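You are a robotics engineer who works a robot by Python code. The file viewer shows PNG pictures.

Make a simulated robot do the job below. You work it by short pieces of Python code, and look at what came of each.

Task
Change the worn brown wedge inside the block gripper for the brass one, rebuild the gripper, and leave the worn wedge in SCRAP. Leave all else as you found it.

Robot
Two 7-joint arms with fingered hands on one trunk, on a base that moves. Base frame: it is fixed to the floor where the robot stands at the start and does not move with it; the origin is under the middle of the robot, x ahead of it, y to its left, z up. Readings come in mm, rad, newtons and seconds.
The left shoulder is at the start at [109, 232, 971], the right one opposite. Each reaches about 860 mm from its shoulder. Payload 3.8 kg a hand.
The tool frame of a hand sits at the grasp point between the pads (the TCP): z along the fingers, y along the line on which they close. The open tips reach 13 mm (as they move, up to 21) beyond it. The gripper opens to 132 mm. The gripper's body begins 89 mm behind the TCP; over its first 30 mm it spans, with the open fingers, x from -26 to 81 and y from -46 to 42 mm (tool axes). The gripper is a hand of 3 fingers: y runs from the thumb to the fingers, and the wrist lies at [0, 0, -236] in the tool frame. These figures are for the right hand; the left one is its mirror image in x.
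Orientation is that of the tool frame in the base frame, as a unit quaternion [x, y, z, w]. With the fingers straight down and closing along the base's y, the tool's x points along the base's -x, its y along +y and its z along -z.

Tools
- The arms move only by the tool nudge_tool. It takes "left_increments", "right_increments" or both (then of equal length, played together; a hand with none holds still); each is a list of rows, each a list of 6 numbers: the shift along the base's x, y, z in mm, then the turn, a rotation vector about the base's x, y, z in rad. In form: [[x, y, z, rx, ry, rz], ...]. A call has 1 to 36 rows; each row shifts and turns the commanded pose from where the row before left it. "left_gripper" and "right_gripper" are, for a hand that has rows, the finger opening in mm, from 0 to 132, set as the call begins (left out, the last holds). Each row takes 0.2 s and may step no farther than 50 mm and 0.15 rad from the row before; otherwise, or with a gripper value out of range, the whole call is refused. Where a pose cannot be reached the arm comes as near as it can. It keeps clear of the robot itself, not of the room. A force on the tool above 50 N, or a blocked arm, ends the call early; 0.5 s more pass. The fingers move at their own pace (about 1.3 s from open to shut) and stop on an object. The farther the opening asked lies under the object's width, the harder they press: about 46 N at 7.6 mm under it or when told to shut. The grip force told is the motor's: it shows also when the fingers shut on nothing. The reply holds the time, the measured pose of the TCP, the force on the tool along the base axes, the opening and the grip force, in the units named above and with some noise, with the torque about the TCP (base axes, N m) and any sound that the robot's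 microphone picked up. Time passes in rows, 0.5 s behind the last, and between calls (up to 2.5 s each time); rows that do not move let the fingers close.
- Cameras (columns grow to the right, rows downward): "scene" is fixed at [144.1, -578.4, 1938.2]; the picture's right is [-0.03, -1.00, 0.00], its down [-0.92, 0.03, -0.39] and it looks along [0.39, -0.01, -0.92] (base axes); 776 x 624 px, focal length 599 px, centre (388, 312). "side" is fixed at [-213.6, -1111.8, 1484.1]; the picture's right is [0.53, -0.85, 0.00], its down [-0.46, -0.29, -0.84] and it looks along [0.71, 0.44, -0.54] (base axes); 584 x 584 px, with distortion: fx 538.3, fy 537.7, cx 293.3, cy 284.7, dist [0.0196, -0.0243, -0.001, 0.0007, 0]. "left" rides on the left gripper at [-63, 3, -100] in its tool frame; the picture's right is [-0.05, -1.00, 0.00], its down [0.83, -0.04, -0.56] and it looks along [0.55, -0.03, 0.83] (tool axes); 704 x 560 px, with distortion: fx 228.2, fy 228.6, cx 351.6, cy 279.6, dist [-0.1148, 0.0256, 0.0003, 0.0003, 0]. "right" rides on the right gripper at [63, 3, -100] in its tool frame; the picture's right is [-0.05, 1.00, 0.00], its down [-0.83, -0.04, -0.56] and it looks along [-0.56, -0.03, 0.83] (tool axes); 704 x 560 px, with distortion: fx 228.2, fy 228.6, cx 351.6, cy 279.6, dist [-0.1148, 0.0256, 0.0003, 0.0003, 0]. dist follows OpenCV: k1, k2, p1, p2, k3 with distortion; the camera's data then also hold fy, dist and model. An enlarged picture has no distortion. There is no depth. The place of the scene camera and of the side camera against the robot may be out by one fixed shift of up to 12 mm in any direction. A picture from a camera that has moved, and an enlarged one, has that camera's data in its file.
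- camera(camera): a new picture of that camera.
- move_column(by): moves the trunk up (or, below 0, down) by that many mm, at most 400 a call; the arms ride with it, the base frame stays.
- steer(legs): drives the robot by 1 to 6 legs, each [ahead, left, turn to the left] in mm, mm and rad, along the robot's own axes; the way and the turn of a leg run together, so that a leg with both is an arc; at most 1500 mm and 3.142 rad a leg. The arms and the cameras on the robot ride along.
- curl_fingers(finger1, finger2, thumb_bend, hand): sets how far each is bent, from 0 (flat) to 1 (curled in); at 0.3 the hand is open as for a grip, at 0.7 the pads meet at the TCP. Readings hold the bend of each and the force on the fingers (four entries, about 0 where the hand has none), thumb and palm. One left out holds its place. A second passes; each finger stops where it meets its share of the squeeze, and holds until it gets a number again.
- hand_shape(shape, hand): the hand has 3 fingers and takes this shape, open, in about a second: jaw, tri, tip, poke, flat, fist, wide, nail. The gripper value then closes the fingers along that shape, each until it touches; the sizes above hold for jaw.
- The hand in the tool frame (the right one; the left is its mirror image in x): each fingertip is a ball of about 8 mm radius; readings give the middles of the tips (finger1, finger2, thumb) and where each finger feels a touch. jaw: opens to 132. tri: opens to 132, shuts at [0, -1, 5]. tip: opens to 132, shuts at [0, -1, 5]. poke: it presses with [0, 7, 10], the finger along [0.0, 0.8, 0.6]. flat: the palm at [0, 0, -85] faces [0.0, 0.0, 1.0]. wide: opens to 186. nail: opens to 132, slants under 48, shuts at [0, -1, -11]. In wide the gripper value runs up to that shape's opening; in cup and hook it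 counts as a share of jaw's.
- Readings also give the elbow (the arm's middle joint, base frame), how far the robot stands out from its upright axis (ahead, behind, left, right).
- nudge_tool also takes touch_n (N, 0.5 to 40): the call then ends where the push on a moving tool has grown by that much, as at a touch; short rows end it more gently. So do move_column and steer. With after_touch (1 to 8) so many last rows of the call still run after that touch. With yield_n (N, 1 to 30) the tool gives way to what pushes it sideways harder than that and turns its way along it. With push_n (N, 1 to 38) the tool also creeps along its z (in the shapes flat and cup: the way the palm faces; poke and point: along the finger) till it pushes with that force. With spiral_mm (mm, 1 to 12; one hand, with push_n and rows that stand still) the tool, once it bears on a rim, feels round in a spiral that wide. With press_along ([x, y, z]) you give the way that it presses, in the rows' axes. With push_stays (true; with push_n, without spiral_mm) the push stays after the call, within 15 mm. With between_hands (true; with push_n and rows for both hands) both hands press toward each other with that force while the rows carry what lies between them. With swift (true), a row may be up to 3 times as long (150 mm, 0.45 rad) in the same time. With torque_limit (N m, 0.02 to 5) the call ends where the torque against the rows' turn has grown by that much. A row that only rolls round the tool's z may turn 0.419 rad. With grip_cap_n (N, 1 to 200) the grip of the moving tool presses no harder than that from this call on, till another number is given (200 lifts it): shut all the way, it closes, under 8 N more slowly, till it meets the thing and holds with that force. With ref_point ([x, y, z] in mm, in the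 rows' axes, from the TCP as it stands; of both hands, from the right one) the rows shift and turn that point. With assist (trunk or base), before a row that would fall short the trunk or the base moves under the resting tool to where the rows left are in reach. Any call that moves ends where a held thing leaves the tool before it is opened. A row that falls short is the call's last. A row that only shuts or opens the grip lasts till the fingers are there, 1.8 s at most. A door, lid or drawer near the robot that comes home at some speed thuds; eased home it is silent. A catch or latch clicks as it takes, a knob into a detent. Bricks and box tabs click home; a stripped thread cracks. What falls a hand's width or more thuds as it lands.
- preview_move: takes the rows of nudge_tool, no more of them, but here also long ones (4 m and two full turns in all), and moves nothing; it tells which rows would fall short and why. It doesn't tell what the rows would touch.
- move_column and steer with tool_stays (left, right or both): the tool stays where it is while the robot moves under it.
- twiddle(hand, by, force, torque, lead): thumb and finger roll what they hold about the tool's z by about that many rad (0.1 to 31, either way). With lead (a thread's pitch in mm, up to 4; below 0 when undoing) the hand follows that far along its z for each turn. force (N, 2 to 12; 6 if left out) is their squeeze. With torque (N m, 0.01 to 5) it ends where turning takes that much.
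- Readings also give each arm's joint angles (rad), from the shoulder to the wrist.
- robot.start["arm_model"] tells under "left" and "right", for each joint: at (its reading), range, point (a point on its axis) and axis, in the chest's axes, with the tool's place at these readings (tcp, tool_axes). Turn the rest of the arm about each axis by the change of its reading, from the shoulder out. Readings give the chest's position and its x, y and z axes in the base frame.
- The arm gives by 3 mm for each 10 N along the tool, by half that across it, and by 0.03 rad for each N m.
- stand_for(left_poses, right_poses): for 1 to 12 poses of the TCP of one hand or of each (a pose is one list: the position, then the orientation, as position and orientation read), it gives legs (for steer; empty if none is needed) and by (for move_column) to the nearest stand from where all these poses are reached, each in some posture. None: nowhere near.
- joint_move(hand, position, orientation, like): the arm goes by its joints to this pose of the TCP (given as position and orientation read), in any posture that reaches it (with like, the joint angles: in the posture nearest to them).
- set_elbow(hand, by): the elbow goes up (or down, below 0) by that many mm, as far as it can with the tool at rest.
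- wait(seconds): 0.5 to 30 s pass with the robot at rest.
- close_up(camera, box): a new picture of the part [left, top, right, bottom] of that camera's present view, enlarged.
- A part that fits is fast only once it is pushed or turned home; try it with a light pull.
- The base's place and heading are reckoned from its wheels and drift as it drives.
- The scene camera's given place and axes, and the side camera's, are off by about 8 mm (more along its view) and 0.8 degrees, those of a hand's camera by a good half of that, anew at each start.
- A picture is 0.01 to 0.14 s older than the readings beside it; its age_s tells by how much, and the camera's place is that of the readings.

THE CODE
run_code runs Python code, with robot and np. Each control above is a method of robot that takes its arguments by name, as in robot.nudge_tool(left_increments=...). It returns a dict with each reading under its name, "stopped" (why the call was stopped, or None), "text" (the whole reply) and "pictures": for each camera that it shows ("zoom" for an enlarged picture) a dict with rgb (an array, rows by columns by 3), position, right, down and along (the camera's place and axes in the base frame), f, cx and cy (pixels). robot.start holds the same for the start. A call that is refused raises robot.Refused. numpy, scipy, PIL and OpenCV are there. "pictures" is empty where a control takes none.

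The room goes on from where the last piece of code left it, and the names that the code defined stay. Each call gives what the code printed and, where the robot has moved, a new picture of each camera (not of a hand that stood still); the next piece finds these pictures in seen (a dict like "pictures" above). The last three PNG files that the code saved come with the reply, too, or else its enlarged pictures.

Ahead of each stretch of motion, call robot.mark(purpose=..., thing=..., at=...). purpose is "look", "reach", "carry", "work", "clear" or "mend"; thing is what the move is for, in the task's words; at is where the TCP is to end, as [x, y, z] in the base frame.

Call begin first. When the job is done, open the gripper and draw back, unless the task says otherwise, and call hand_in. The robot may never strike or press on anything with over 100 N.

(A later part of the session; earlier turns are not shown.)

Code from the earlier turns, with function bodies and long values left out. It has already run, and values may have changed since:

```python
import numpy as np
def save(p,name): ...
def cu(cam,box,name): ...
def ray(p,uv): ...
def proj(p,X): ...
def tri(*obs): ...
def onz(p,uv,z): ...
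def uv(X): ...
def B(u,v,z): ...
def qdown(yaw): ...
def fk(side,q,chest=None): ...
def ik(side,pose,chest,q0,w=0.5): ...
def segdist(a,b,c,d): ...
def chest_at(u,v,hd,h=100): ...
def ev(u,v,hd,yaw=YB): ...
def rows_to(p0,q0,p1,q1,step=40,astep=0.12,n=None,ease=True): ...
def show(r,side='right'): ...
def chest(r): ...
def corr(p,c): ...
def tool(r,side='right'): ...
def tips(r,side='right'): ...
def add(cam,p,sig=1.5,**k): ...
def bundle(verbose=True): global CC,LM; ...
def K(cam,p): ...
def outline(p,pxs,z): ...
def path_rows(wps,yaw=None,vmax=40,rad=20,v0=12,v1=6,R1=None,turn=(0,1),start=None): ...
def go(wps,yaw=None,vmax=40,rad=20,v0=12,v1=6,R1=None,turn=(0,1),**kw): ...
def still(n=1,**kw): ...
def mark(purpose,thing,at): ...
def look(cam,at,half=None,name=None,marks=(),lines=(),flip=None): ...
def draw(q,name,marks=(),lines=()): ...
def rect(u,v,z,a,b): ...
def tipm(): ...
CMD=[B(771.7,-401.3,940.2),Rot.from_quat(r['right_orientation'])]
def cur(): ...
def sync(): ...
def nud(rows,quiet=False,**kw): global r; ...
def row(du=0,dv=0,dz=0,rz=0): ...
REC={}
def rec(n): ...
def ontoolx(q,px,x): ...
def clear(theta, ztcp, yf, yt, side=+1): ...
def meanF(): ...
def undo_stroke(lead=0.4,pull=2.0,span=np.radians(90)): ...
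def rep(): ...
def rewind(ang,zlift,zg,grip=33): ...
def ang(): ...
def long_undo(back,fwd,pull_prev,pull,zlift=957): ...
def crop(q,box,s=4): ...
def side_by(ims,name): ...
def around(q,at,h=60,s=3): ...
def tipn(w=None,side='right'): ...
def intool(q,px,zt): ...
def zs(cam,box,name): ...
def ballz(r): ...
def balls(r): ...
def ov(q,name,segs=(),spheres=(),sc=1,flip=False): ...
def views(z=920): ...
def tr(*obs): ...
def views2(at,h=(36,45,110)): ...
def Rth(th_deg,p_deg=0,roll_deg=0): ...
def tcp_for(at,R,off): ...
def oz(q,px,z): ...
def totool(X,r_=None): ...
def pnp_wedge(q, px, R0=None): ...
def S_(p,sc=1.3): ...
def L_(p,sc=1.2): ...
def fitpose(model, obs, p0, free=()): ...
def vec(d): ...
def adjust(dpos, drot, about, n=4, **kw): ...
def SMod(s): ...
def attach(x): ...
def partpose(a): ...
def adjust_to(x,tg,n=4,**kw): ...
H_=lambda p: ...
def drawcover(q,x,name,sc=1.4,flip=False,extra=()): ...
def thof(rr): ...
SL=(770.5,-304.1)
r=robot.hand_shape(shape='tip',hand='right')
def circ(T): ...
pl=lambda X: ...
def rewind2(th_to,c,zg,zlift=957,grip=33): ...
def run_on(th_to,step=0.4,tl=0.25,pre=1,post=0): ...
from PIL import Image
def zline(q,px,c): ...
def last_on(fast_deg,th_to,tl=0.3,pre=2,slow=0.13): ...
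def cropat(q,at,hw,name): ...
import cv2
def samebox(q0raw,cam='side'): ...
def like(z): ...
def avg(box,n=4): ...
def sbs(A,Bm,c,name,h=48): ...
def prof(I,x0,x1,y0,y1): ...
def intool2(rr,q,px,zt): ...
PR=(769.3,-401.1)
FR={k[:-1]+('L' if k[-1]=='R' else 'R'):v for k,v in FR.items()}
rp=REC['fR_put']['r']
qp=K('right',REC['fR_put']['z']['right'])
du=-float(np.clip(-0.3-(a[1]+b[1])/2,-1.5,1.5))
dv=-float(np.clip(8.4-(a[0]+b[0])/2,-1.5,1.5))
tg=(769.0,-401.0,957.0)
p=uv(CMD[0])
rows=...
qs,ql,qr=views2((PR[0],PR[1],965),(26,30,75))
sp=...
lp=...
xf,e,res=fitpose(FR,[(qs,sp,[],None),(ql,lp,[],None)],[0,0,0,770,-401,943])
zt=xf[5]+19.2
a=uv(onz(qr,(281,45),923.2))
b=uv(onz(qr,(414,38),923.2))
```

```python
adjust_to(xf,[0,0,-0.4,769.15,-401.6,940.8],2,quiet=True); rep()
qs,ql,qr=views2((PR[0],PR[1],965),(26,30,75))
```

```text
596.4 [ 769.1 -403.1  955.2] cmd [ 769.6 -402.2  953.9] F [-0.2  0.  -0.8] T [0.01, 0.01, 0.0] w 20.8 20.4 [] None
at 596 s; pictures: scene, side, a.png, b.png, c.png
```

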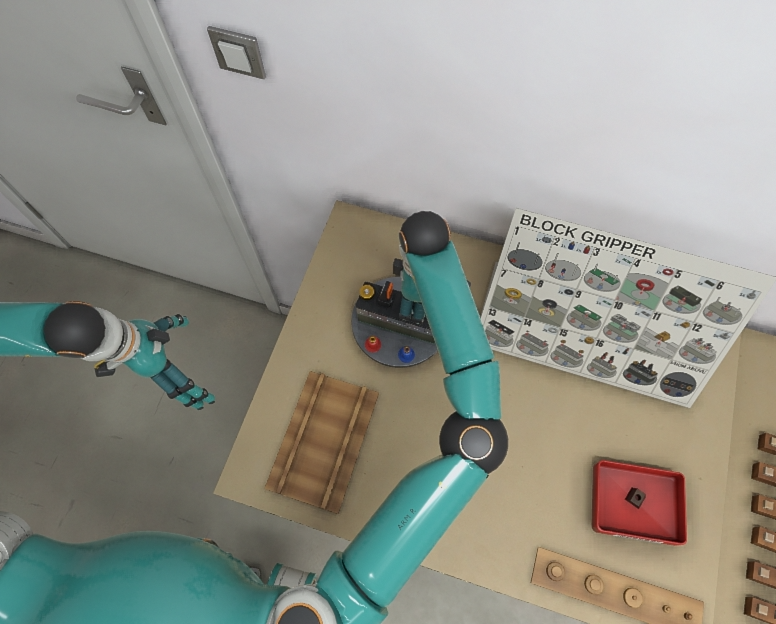

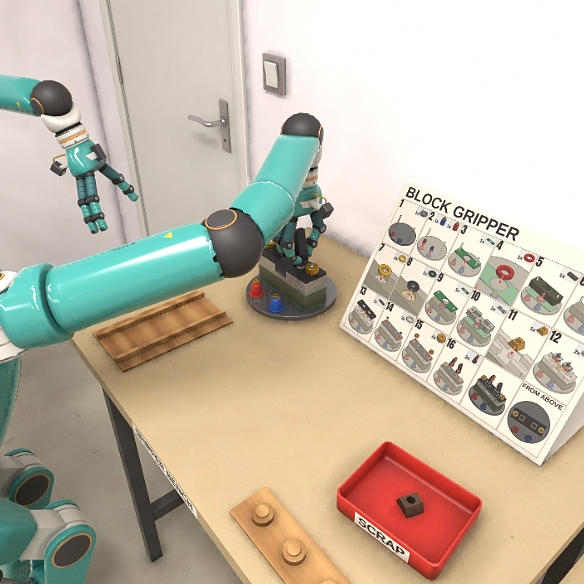

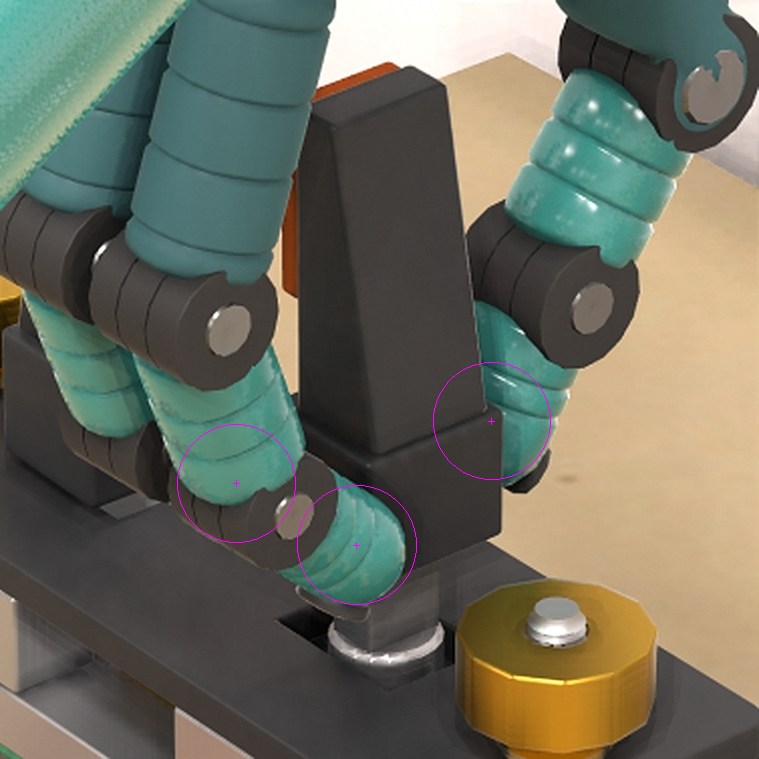

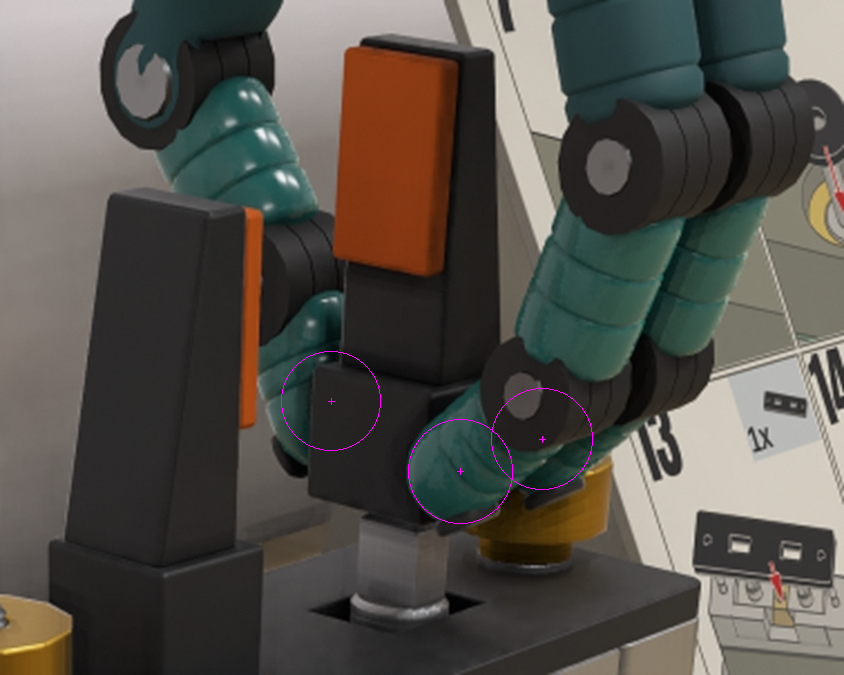

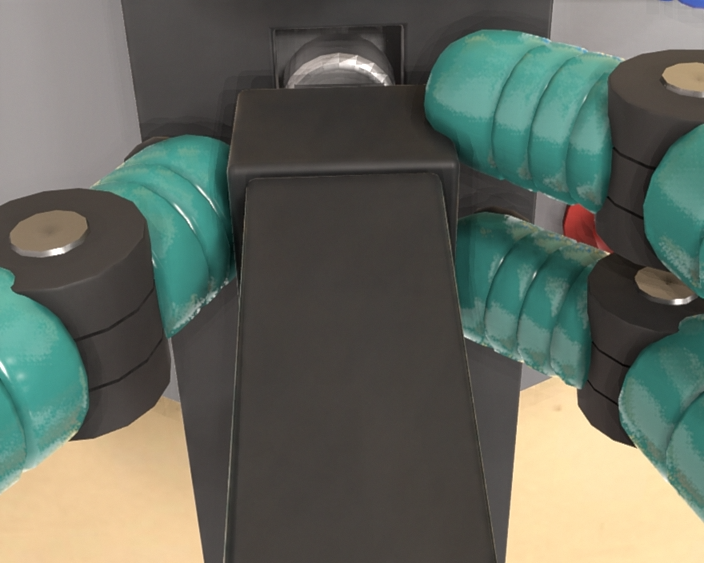

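```python
sp={k:S_(v) for k,v in {'tBL':(411,67),'tBR':(446,85),'tFR':(335,126),'mFR':(369,469),'mBR':(501,414),'bBR':(501,532)}.items()}
lp={k:L_(v) for k,v in {'tBL':(361,39),'tBR':(393,34),'tFR':(494,51),'mBL':(314,367),'mFL':(431,394),'bBL':(308,495),'bFL':(422,528)}.items()}
xf,e,res=fitpose(FR,[(qs,sp,[],None),(ql,lp,[],None)],[0,0,0,770,-401,941]); print(np.round(xf,2),e)
col=tr((qs,S_((386.5,636))),(ql,L_((400,607))))[0]; print('collar',col)
zt=xf[5]+19.2
a=uv(onz(qr,(229,171),zt)); b=uv(onz(qr,(458,165),zt)); hc=(a+b)/2; print(hc,np.degrees(np.arctan2(a[1]-b[1],a[0]-b[0])))
hcol=oz(qr,(341,106),925.5); print('collar by hand',hcol)
du=0.5*((col[0]-xf[3])+(hcol[0]-hc[0]-0.1)); dv=0.7*(col[1]+0.2-xf[4])+0.3*(hcol[1]+0.4-hc[1]-10.7); print(du,dv)
if max(abs(du),abs(dv))<1.5:
    nud([row(du,dv,-1),row(0,0,-1.5),row(0,0,-1.5),row(0,0,-2),row(0,0,-2.5),row(0,0,-2.5),row(0,0,-2),row(0,0,-1.5),row(0,0,-1.5),row(0,0,-0.7)],quiet=True,touch_n=5.5); rep(); print(r['right_fingertips'],r['right_finger forces'])
    qs,ql,qr=views2((PR[0],PR[1],955),(26,30,75))
```

```text
[   0.4   -0.2   -0.6  768.9 -401.4  941.2] 0.23029461276342422
collar [ 769.1 -401.8  924. ]
[ 769.7 -411.6  960.4] 0.154333397934778
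collar by hand [ 769.8 -401.9  925.5]
0.09621443351308016 -0.28203594586845815
598.7 [ 769.9 -402.8  939. ] cmd [ 769.7 -402.5  937.2] F [-1.3  0.1  2.2] T [-0.01, 0.02, 0.01] w 20.2 19.3 ['heard: snap'] None
[[11.5, 16.3, 4.4], [-12.3, 17.4, 5.0], [0.5, -17.4, 2.3]] [10.5, 8.6, 0.1, 0.0, 18.5, 0.0]
at 599 s; pictures: scene, right, side, a.png, b.png, c.png
```

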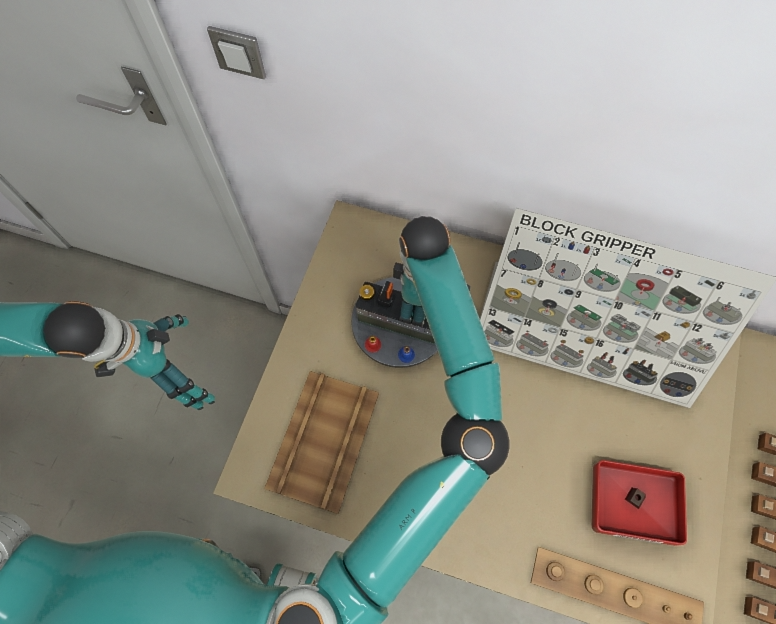

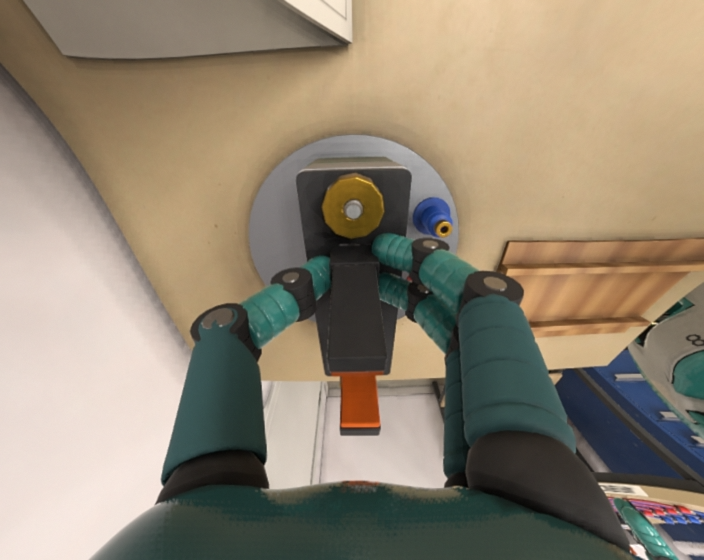

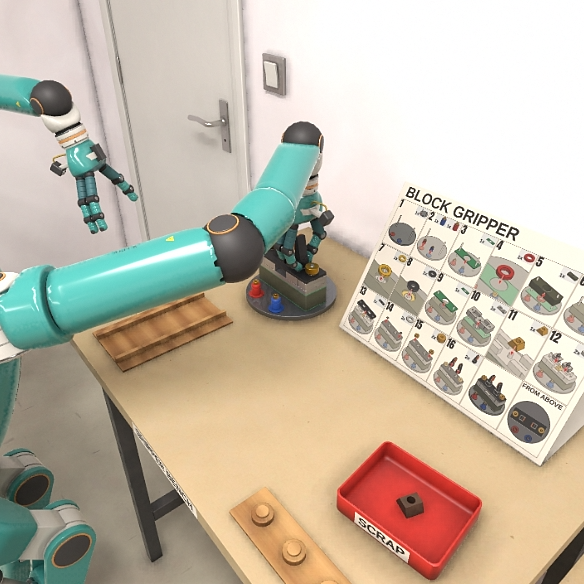

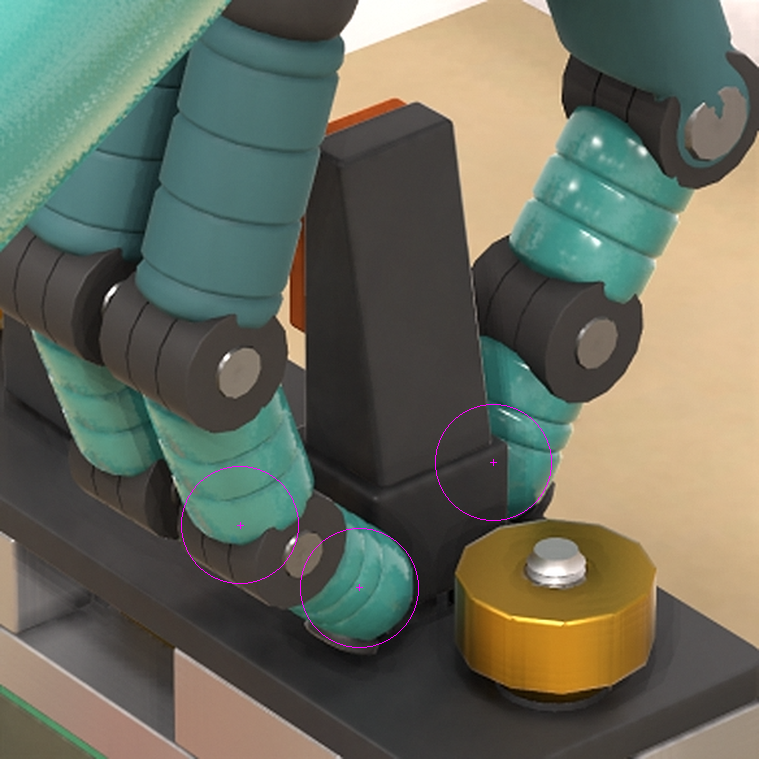

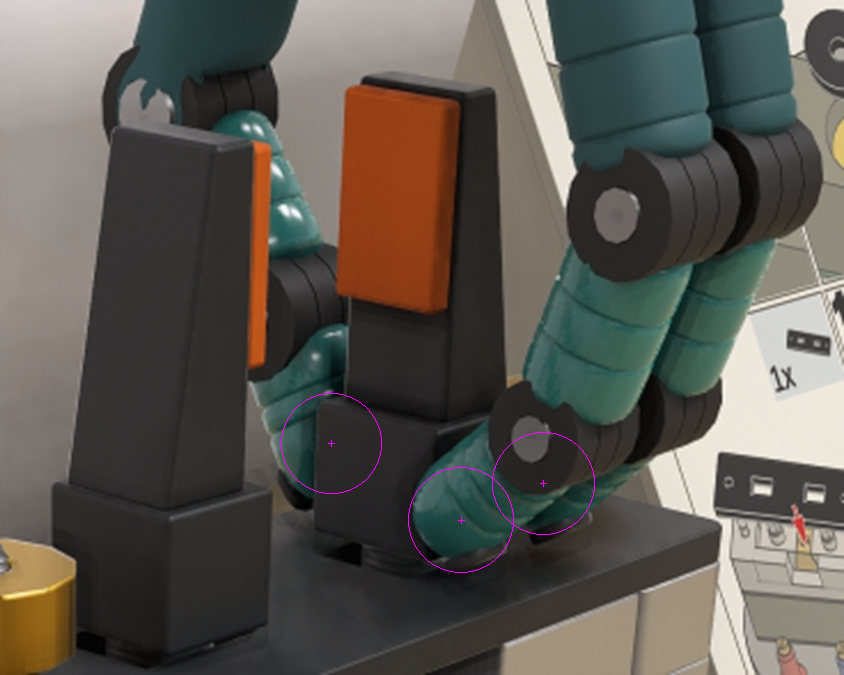

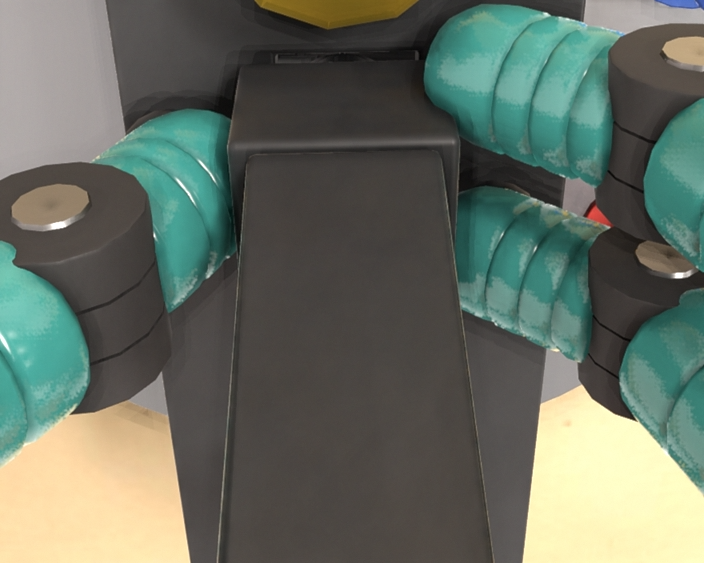

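```python
mark('work','gripper finger',(769.7,-402.5,941.2))
nud([row(0,0,1.0),row(0,0,0.9),row(0,0,0.8),row(0,0,0.7),row(0,0,0.6)]+[row()]*3,quiet=True,touch_n=5); rep()
qs5=look('side',(PR[0],PR[1],955),26,'c.png'); cropat(qs5,(769.5,-401,958),42,'c.png'); cropat(qs,(769.5,-401,958),42,'b.png'); cropat(K('side',REC['fR_grasp']['z']['side']),(769.5,-401,958),42,'a.png')
```

```text
600.5 [ 769.3 -403.1  940.5] cmd [ 769.7 -402.5  941.2] F [-0.2  0.1 -1.8] T [0.02, 0.0, 0.0] w 19.7 19.6 [] None
at 601 s; pictures: scene, side, c.png, b.png, a.png
```

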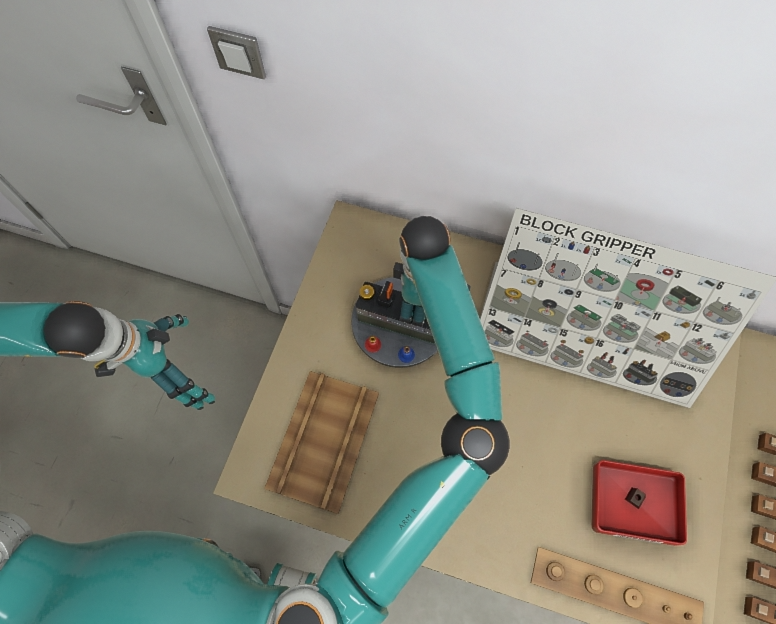

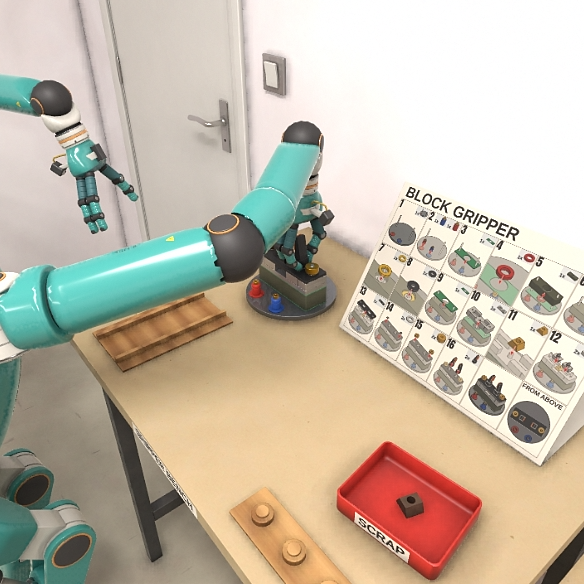

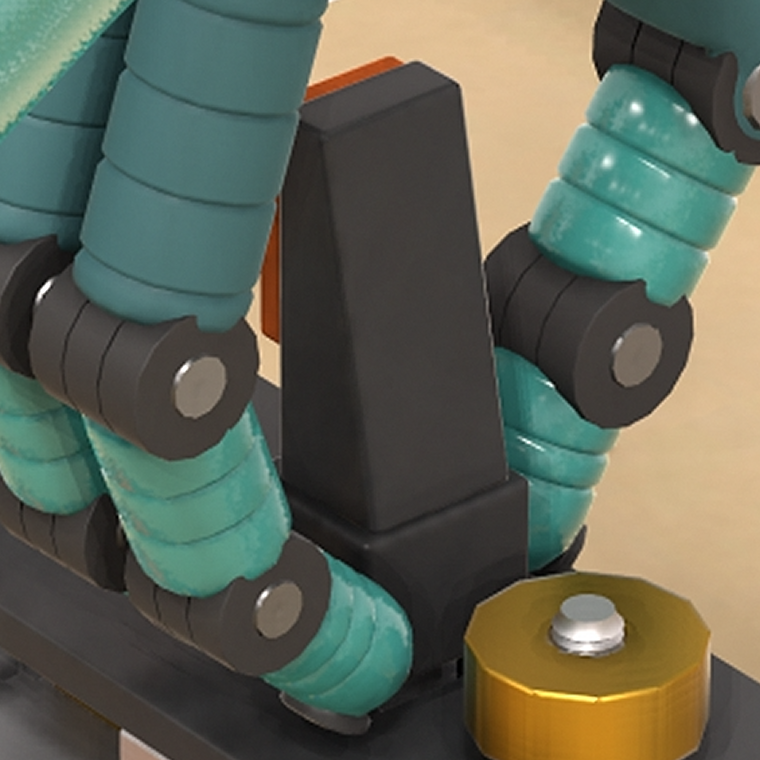

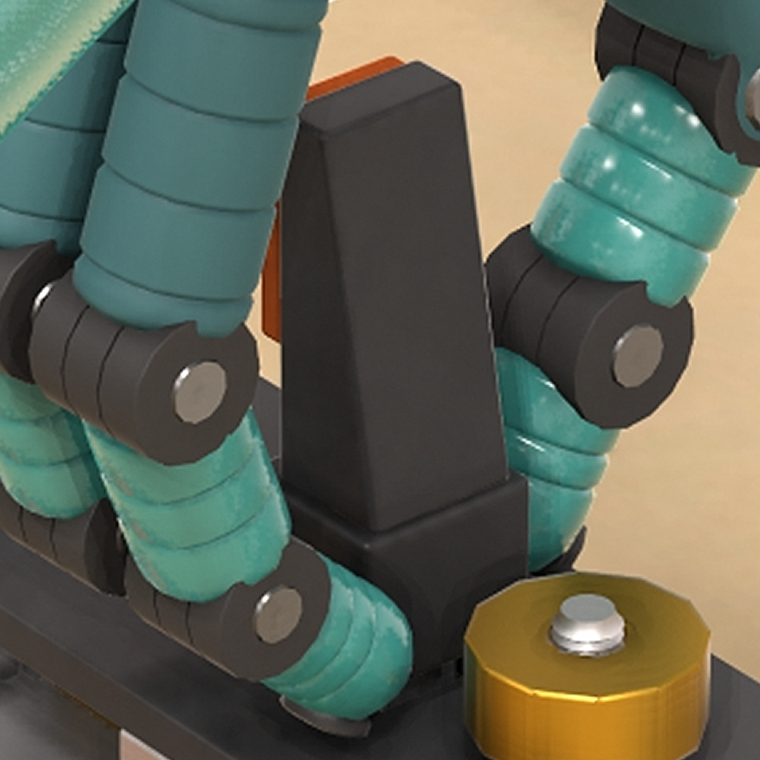

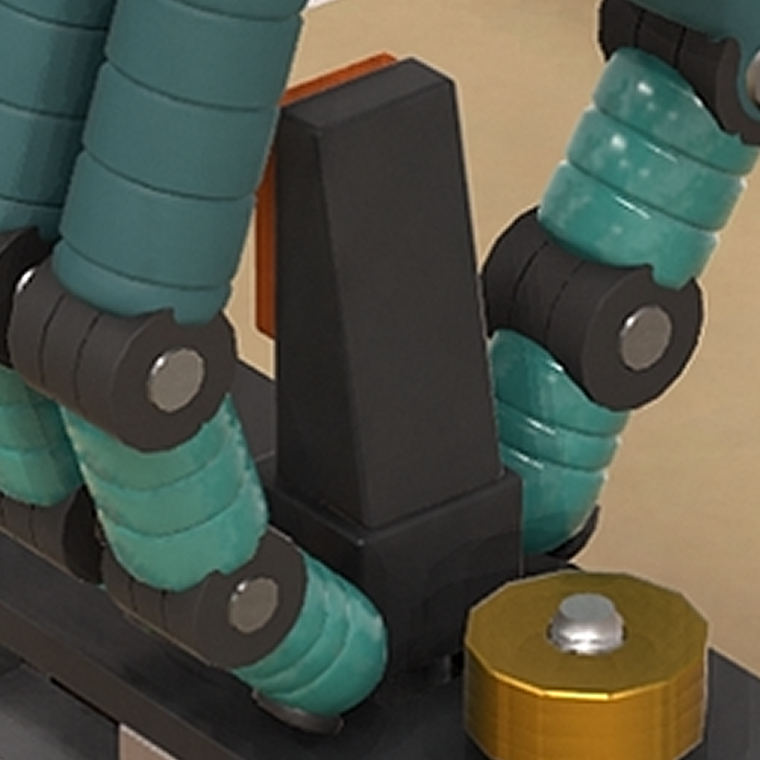

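```python
fin=(560,-600,1050)
mark('clear','block gripper',fin)
nud([row(),row(),row(0,0,6)],quiet=True,grip=70); rep(); print(r['right_fingertips'])
rows=path_rows([(769.7,-402.5,1045),fin],R1=Rth(0,0),vmax=38,rad=35,v1=8)
print(len(rows), robot.preview_move(right_increments=rows)['text'][:60])
nud(rows,quiet=True,grip=132); rep()
qs=look('side',(770,-370,935),45,'a.png')
ql=look('left',(770,-370,935),60,'b.png'); ov(ql,'b.png',(),(),1.2,True)
qc=look('scene',(765,-370,930),60,'c.png')
```

```text
602.6 [ 771.2 -403.4  947.8] cmd [ 769.7 -402.5  947.2] F [ 0.1 -0.4  0.1] T [0.01, -0.02, 0.01] w 69.1 0.0 [] None
[[11.9, 41.9, 4.4], [-12.7, 42.4, 4.4], [-0.4, -43.9, 4.8]]
13 every row is in reach
right fingertips at the last pose, as 
605.7 [ 560.  -598.8 1050.2] cmd [ 560. -600. 1050.] F [ 0.3 -0.8 -0.2] T [-0.01, -0.01, 0.0] w 131.4 0.1 [] None
at 606 s; pictures: scene, right, side, a.png, b.png, c.png
```

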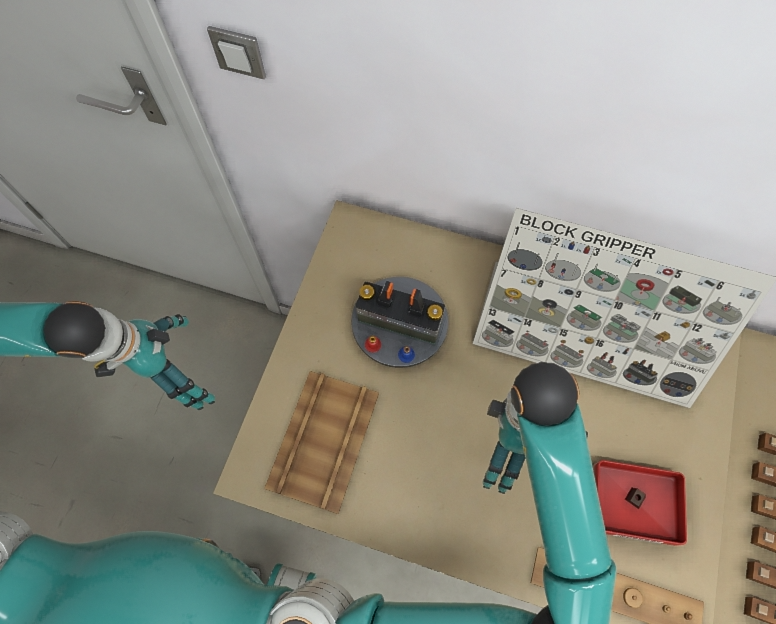

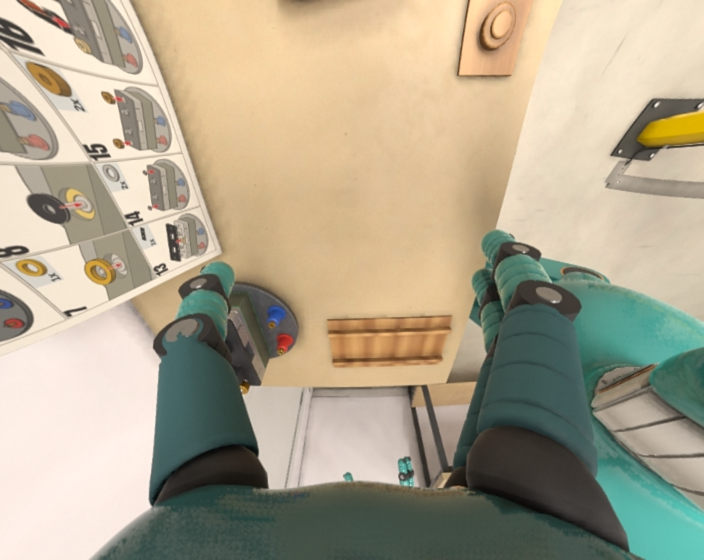

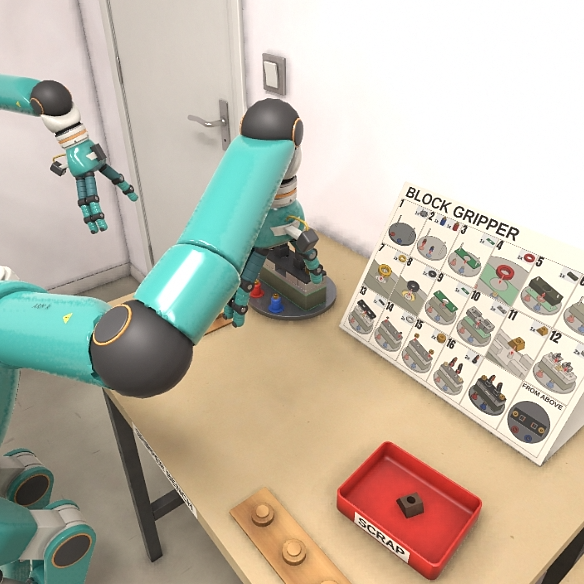

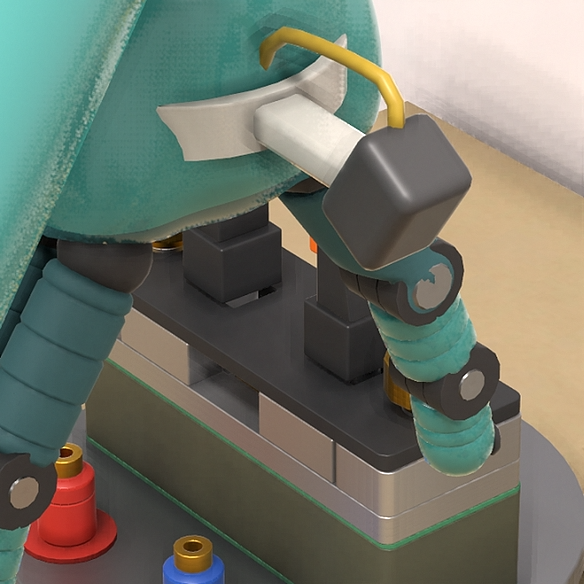

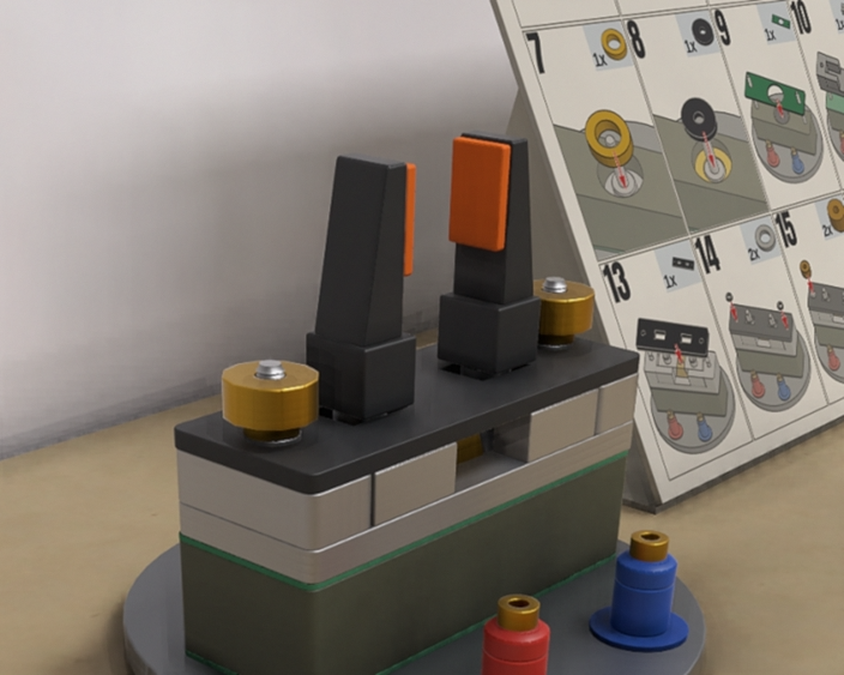

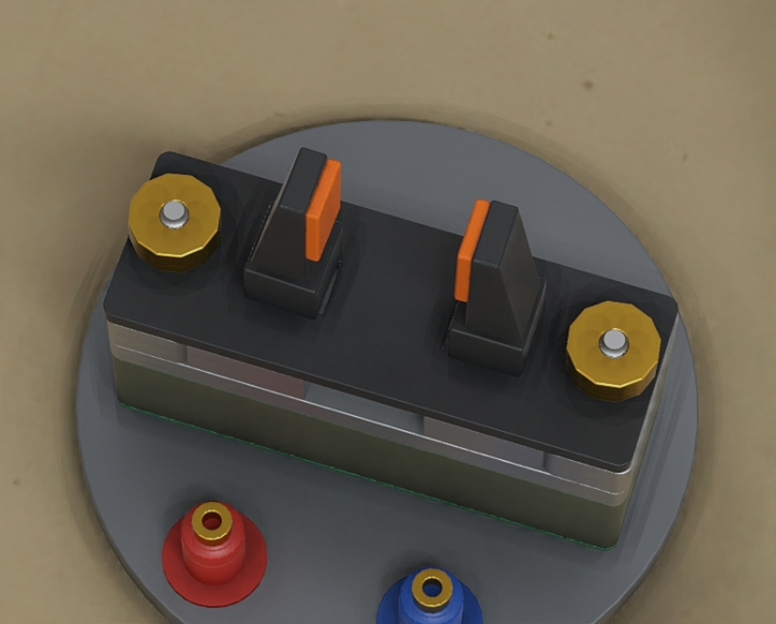

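```python
s0=robot.start['pictures']['scene']['rgb']; s1=robot.camera(camera='scene')['pictures']['scene']['rgb']
Image.fromarray(np.hstack([s0,s1])).save('a.png')
p=robot.close_up(camera='side',box=[320,420,500,584])['pictures']['zoom']; Image.fromarray(p['rgb']).save('b.png')
ql=look('left',(770,-304,935),16,'c.png'); ov(ql,'c.png',(),(),1.2,True)
```

```text
at 606 s; pictures: a.png, b.png, c.png
```

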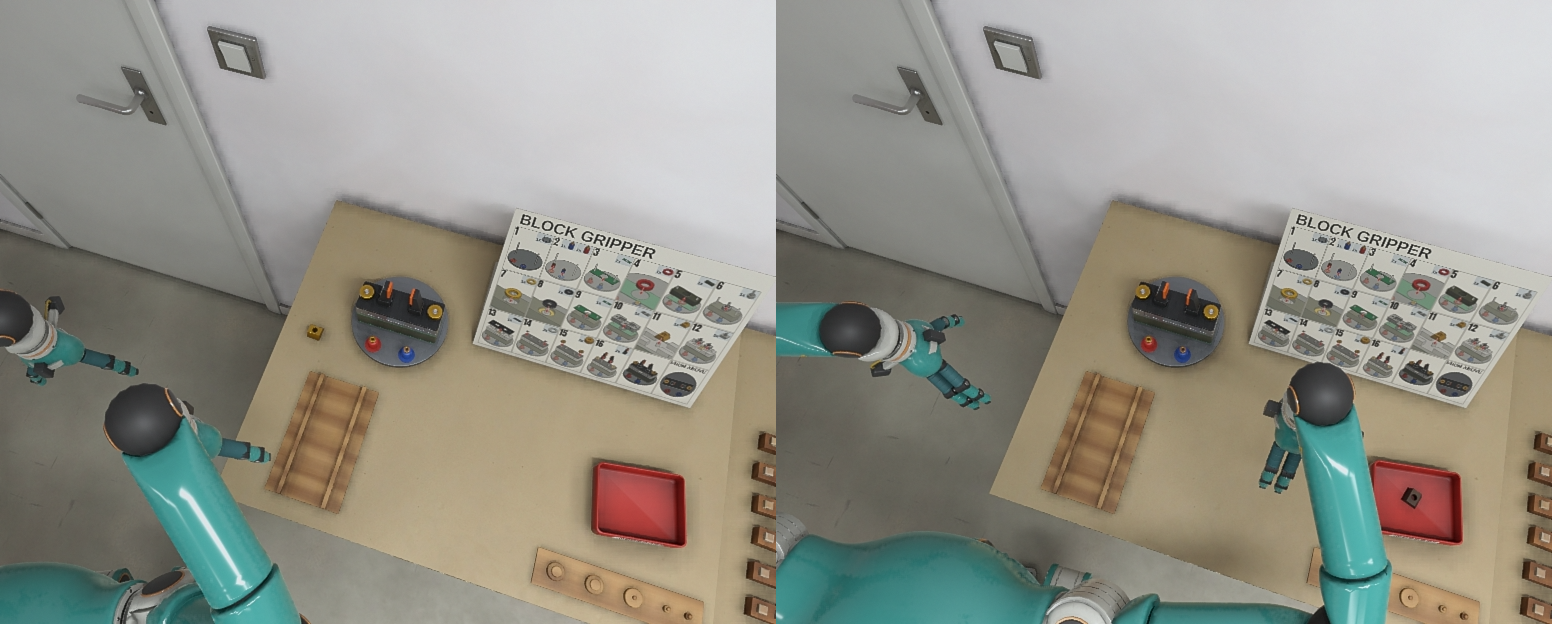

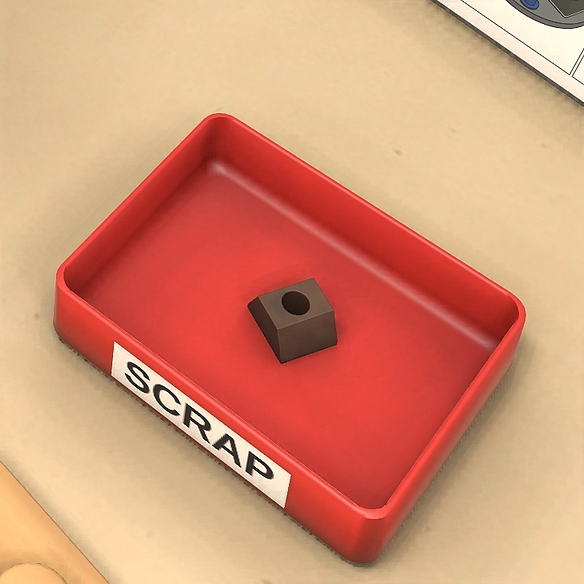

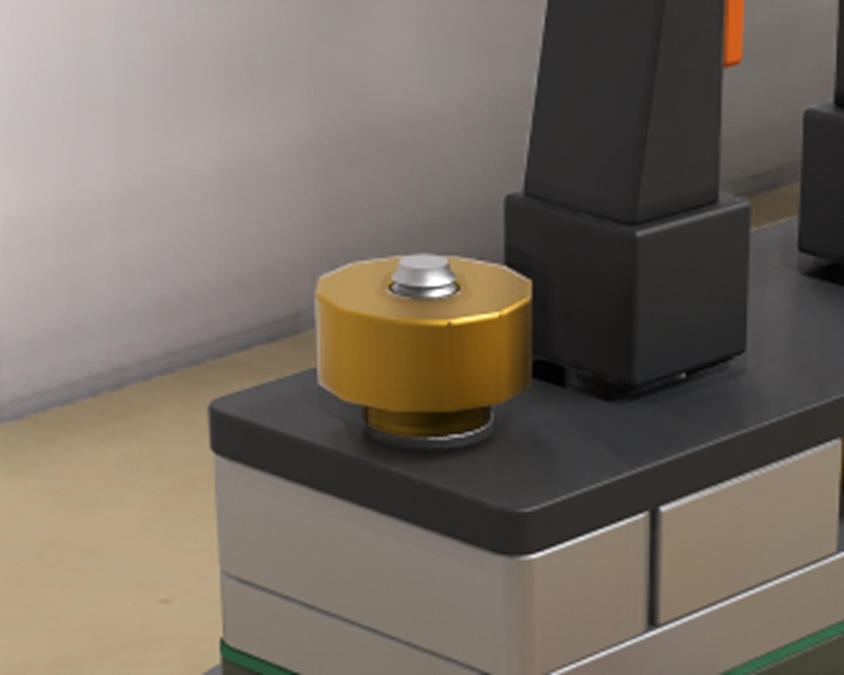

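```python
seenq=set()
for k in ('fR_grasp','fR_lift','fR_put','fL_grasp','fL_lift','fL_put','nR_free','nR_put','nL_free'):
    for cam,z in REC[k]['z'].items():
        if id(z) in seenq: continue
        seenq.add(id(z))
        q=K(cam,z); c=np.array(proj(q,B(*SL,940))); s=q['f']/np.dot(B(*SL,940)-np.array(q['position']),np.array(q['along'])); H,W=z['rgb'].shape[:2]
        if 0<c[0]<W and 0<c[1]<H: print(k,cam,np.round(c),round(s,2))
```

```text
fR_grasp side [121. 224.] 2.79
fR_grasp left [534. 175.] 3.0
fR_lift side [121. 224.] 2.79
fR_lift left [537. 201.] 3.05
fR_put scene [189. 242.] 3.18
fL_grasp right [362. 506.] 8.13
fL_grasp side [230. 292.] 2.79
fL_lift right [361. 441.] 7.49
nR_free side [ 50. 156.] 2.79
nR_free left [567. 194.] 3.04
nR_free scene [189. 242.] 3.18
nR_put side [ 83. 150.] 2.79
nR_put scene [ 96. 212.] 3.19
nL_free right [350. 251.] 8.98
nL_free side [292. 306.] 2.79
nL_free left [425. 232.] 3.09
at 606 s; pictures: none, as the robot has not moved
```

```python
def cropim(q,at,hw,n=600,flip=True):
    c=np.array(proj(q,B(*at))); s=q['f']/np.dot(B(*at)-np.array(q['position']),np.array(q['along'])); h=hw*s
    im=Image.fromarray((255*(q['rgb']/255.)**0.8).astype(np.uint8)).transform((n,n),Image.EXTENT,(c[0]-h+.5,c[1]-h+.5,c[0]+h+.5,c[1]+h+.5),Image.BICUBIC)
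    return np.array(im.rotate(180) if flip else im)
qa=K('left',REC['nR_free']['z']['left']); qb=K('left',REC['nL_free']['z']['left']); qd=K('left',REC['fR_grasp']['z']['left'])
for q in (qa,qb,qd): print(uv(np.array(q['position'])),q['f'],q['cx'],q['cy'])
qn=look('left',(770,-330,940),None,'c.png'); print(uv(np.array(qn['position'])),qn['f'])
Image.fromarray(np.hstack([cropim(qa,(*SL,935),18),cropim(qn,(*SL,935),18)])).save('a.png')
Image.fromarray(np.hstack([cropim(qb,(*SL,935),18),cropim(qd,(*SL,935),18)])).save('b.png')
```

```text
[ 475.7   -1.7 1068. ] 1277.4 480.6 -204.5
[ 475.9   -1.7 1067.9] 1297.0 337.7 -173.0
[ 476.    -1.5 1068. ] 1260.8 450.0 -218.2
[ 475.    -1.6 1068.2] 1296.5
at 606 s; pictures: c.png, a.png, b.png
```

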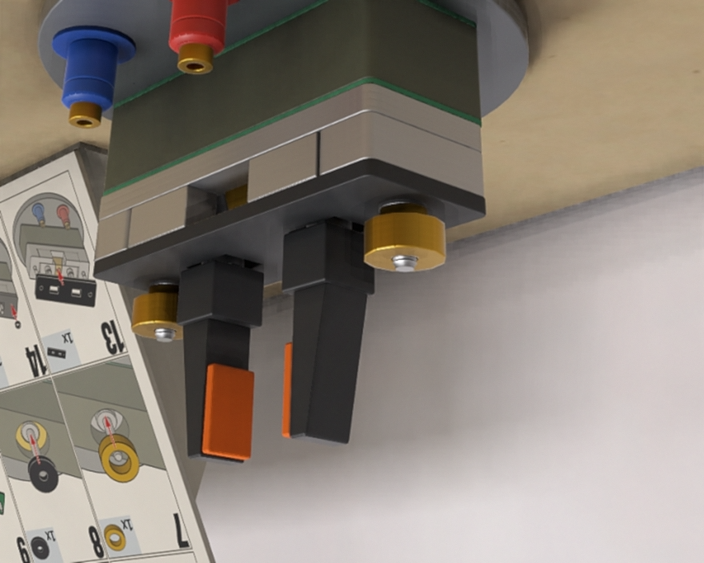

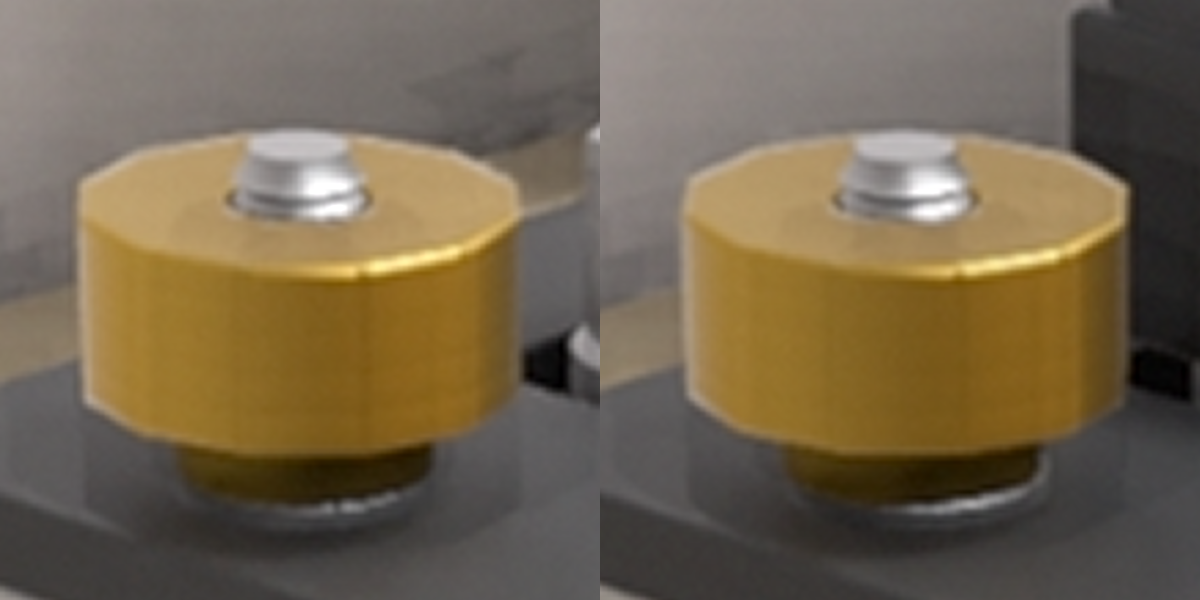

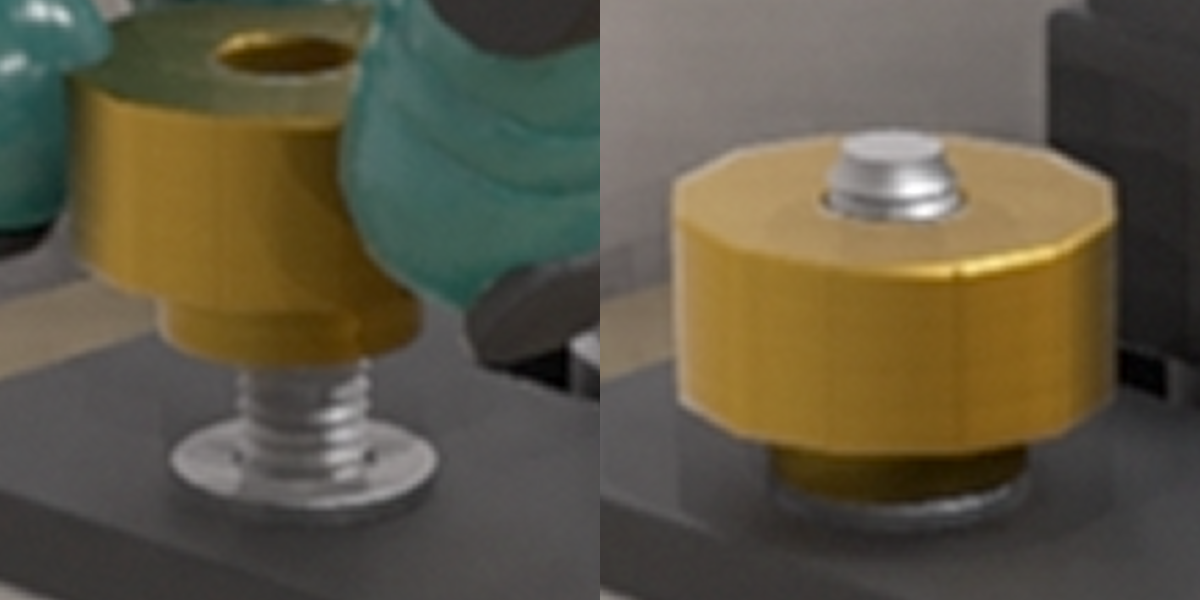

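```python
from scipy.ndimage import gaussian_filter, shift as ndshift
def G(I): return gaussian_filter(I.astype(np.float32),(2,2,0))
def reg(A,Bm,box,dx=None):
    x0,y0,x1,y1=box; a=A[y0:y1,x0:x1].reshape(-1,3)
    def f(p):
        d=(p[0],p[1] if dx is None else dx)
        M=np.float32([[1,0,d[1]],[0,1,d[0]]]); b=cv2.warpAffine(Bm,M,Bm.shape[1::-1],flags=cv2.INTER_CUBIC|cv2.WARP_INVERSE_MAP)[y0:y1,x0:x1].reshape(-1,3)
        res=[]
        for c in range(3):
            X=np.c_[b[:,c],np.ones(len(b))]; k=np.linalg.lstsq(X,a[:,c],rcond=None)[0]; res.append(a[:,c]-X@k)
        return np.sqrt(np.mean(np.square(res)))
    best=min(((f((dy,ddx)),dy,ddx) for dy in np.arange(-5,5.1,1) for ddx in ([0] if dx is not None else np.arange(-12,12.1,2))))
    best=min(((f((dy,ddx)),dy,ddx) for dy in best[1]+np.arange(-1,1.01,0.125) for ddx in ([0] if dx is not None else best[2]+np.arange(-1.5,1.6,0.5))))
    return best
A=G(cropim(qd,(*SL,935),18))
others={'old2':qa}
for i in range(3): others['new%d'%i]=look('left',(770,-330+i*3,940+i),None,'c.png')
for nm,q in others.items():
    Bm=G(cropim(q,(*SL,935),18)); s=reg(A,Bm,(240,120,350,190)); dx=s[2]
    out=[('stud',s[1],dx)]
    for lab,box in (('bottom',(200,430,400,475)),('bottomL',(90,385,170,460)),('front',(180,245,440,300)),('back',(90,135,220,190)),('cover',(10,480,150,570))):
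        out.append((lab,round(reg(A,Bm,box,dx)[1]-s[1],2)))
    print(nm,out)
```

```text
old2 [('stud', np.float64(-0.875), np.float64(8.0)), ('bottom', np.float64(1.25)), ('bottomL', np.float64(1.75)), ('front', np.float64(0.62)), ('back', np.float64(0.12)), ('cover', np.float64(1.25))]
new0 [('stud', np.float64(-0.5), np.float64(13.5)), ('bottom', np.float64(0.75)), ('bottomL', np.float64(1.25)), ('front', np.float64(0.62)), ('back', np.float64(-0.5)), ('cover', np.float64(1.0))]
new1 [('stud', np.float64(-2.125), np.float64(13.5)), ('bottom', np.float64(1.0)), ('bottomL', np.float64(1.88)), ('front', np.float64(0.5)), ('back', np.float64(-1.0)), ('cover', np.float64(1.5))]
new2 [('stud', np.float64(-2.25), np.float64(13.5)), ('bottom', np.float64(0.88)), ('bottomL', np.float64(1.75)), ('front', np.float64(0.75)), ('back', np.float64(-0.75)), ('cover', np.float64(1.38))]
at 606 s; pictures: c.png
```

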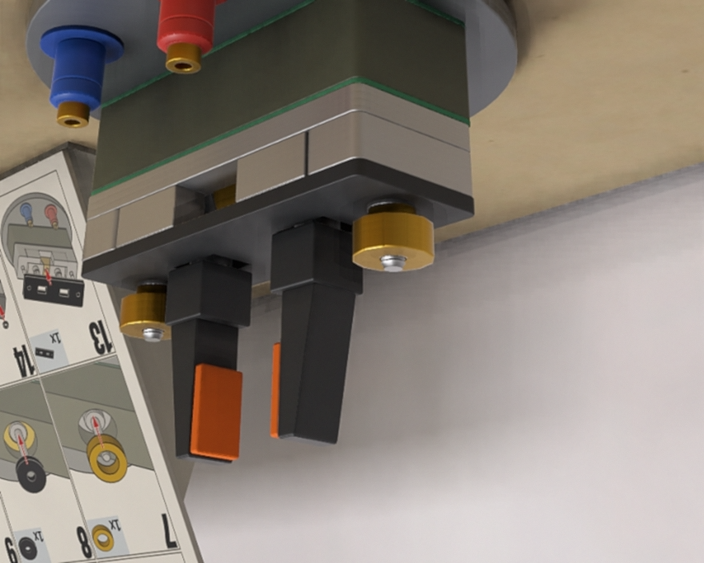

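Request:
hand_in()

```text
Handed in.
```

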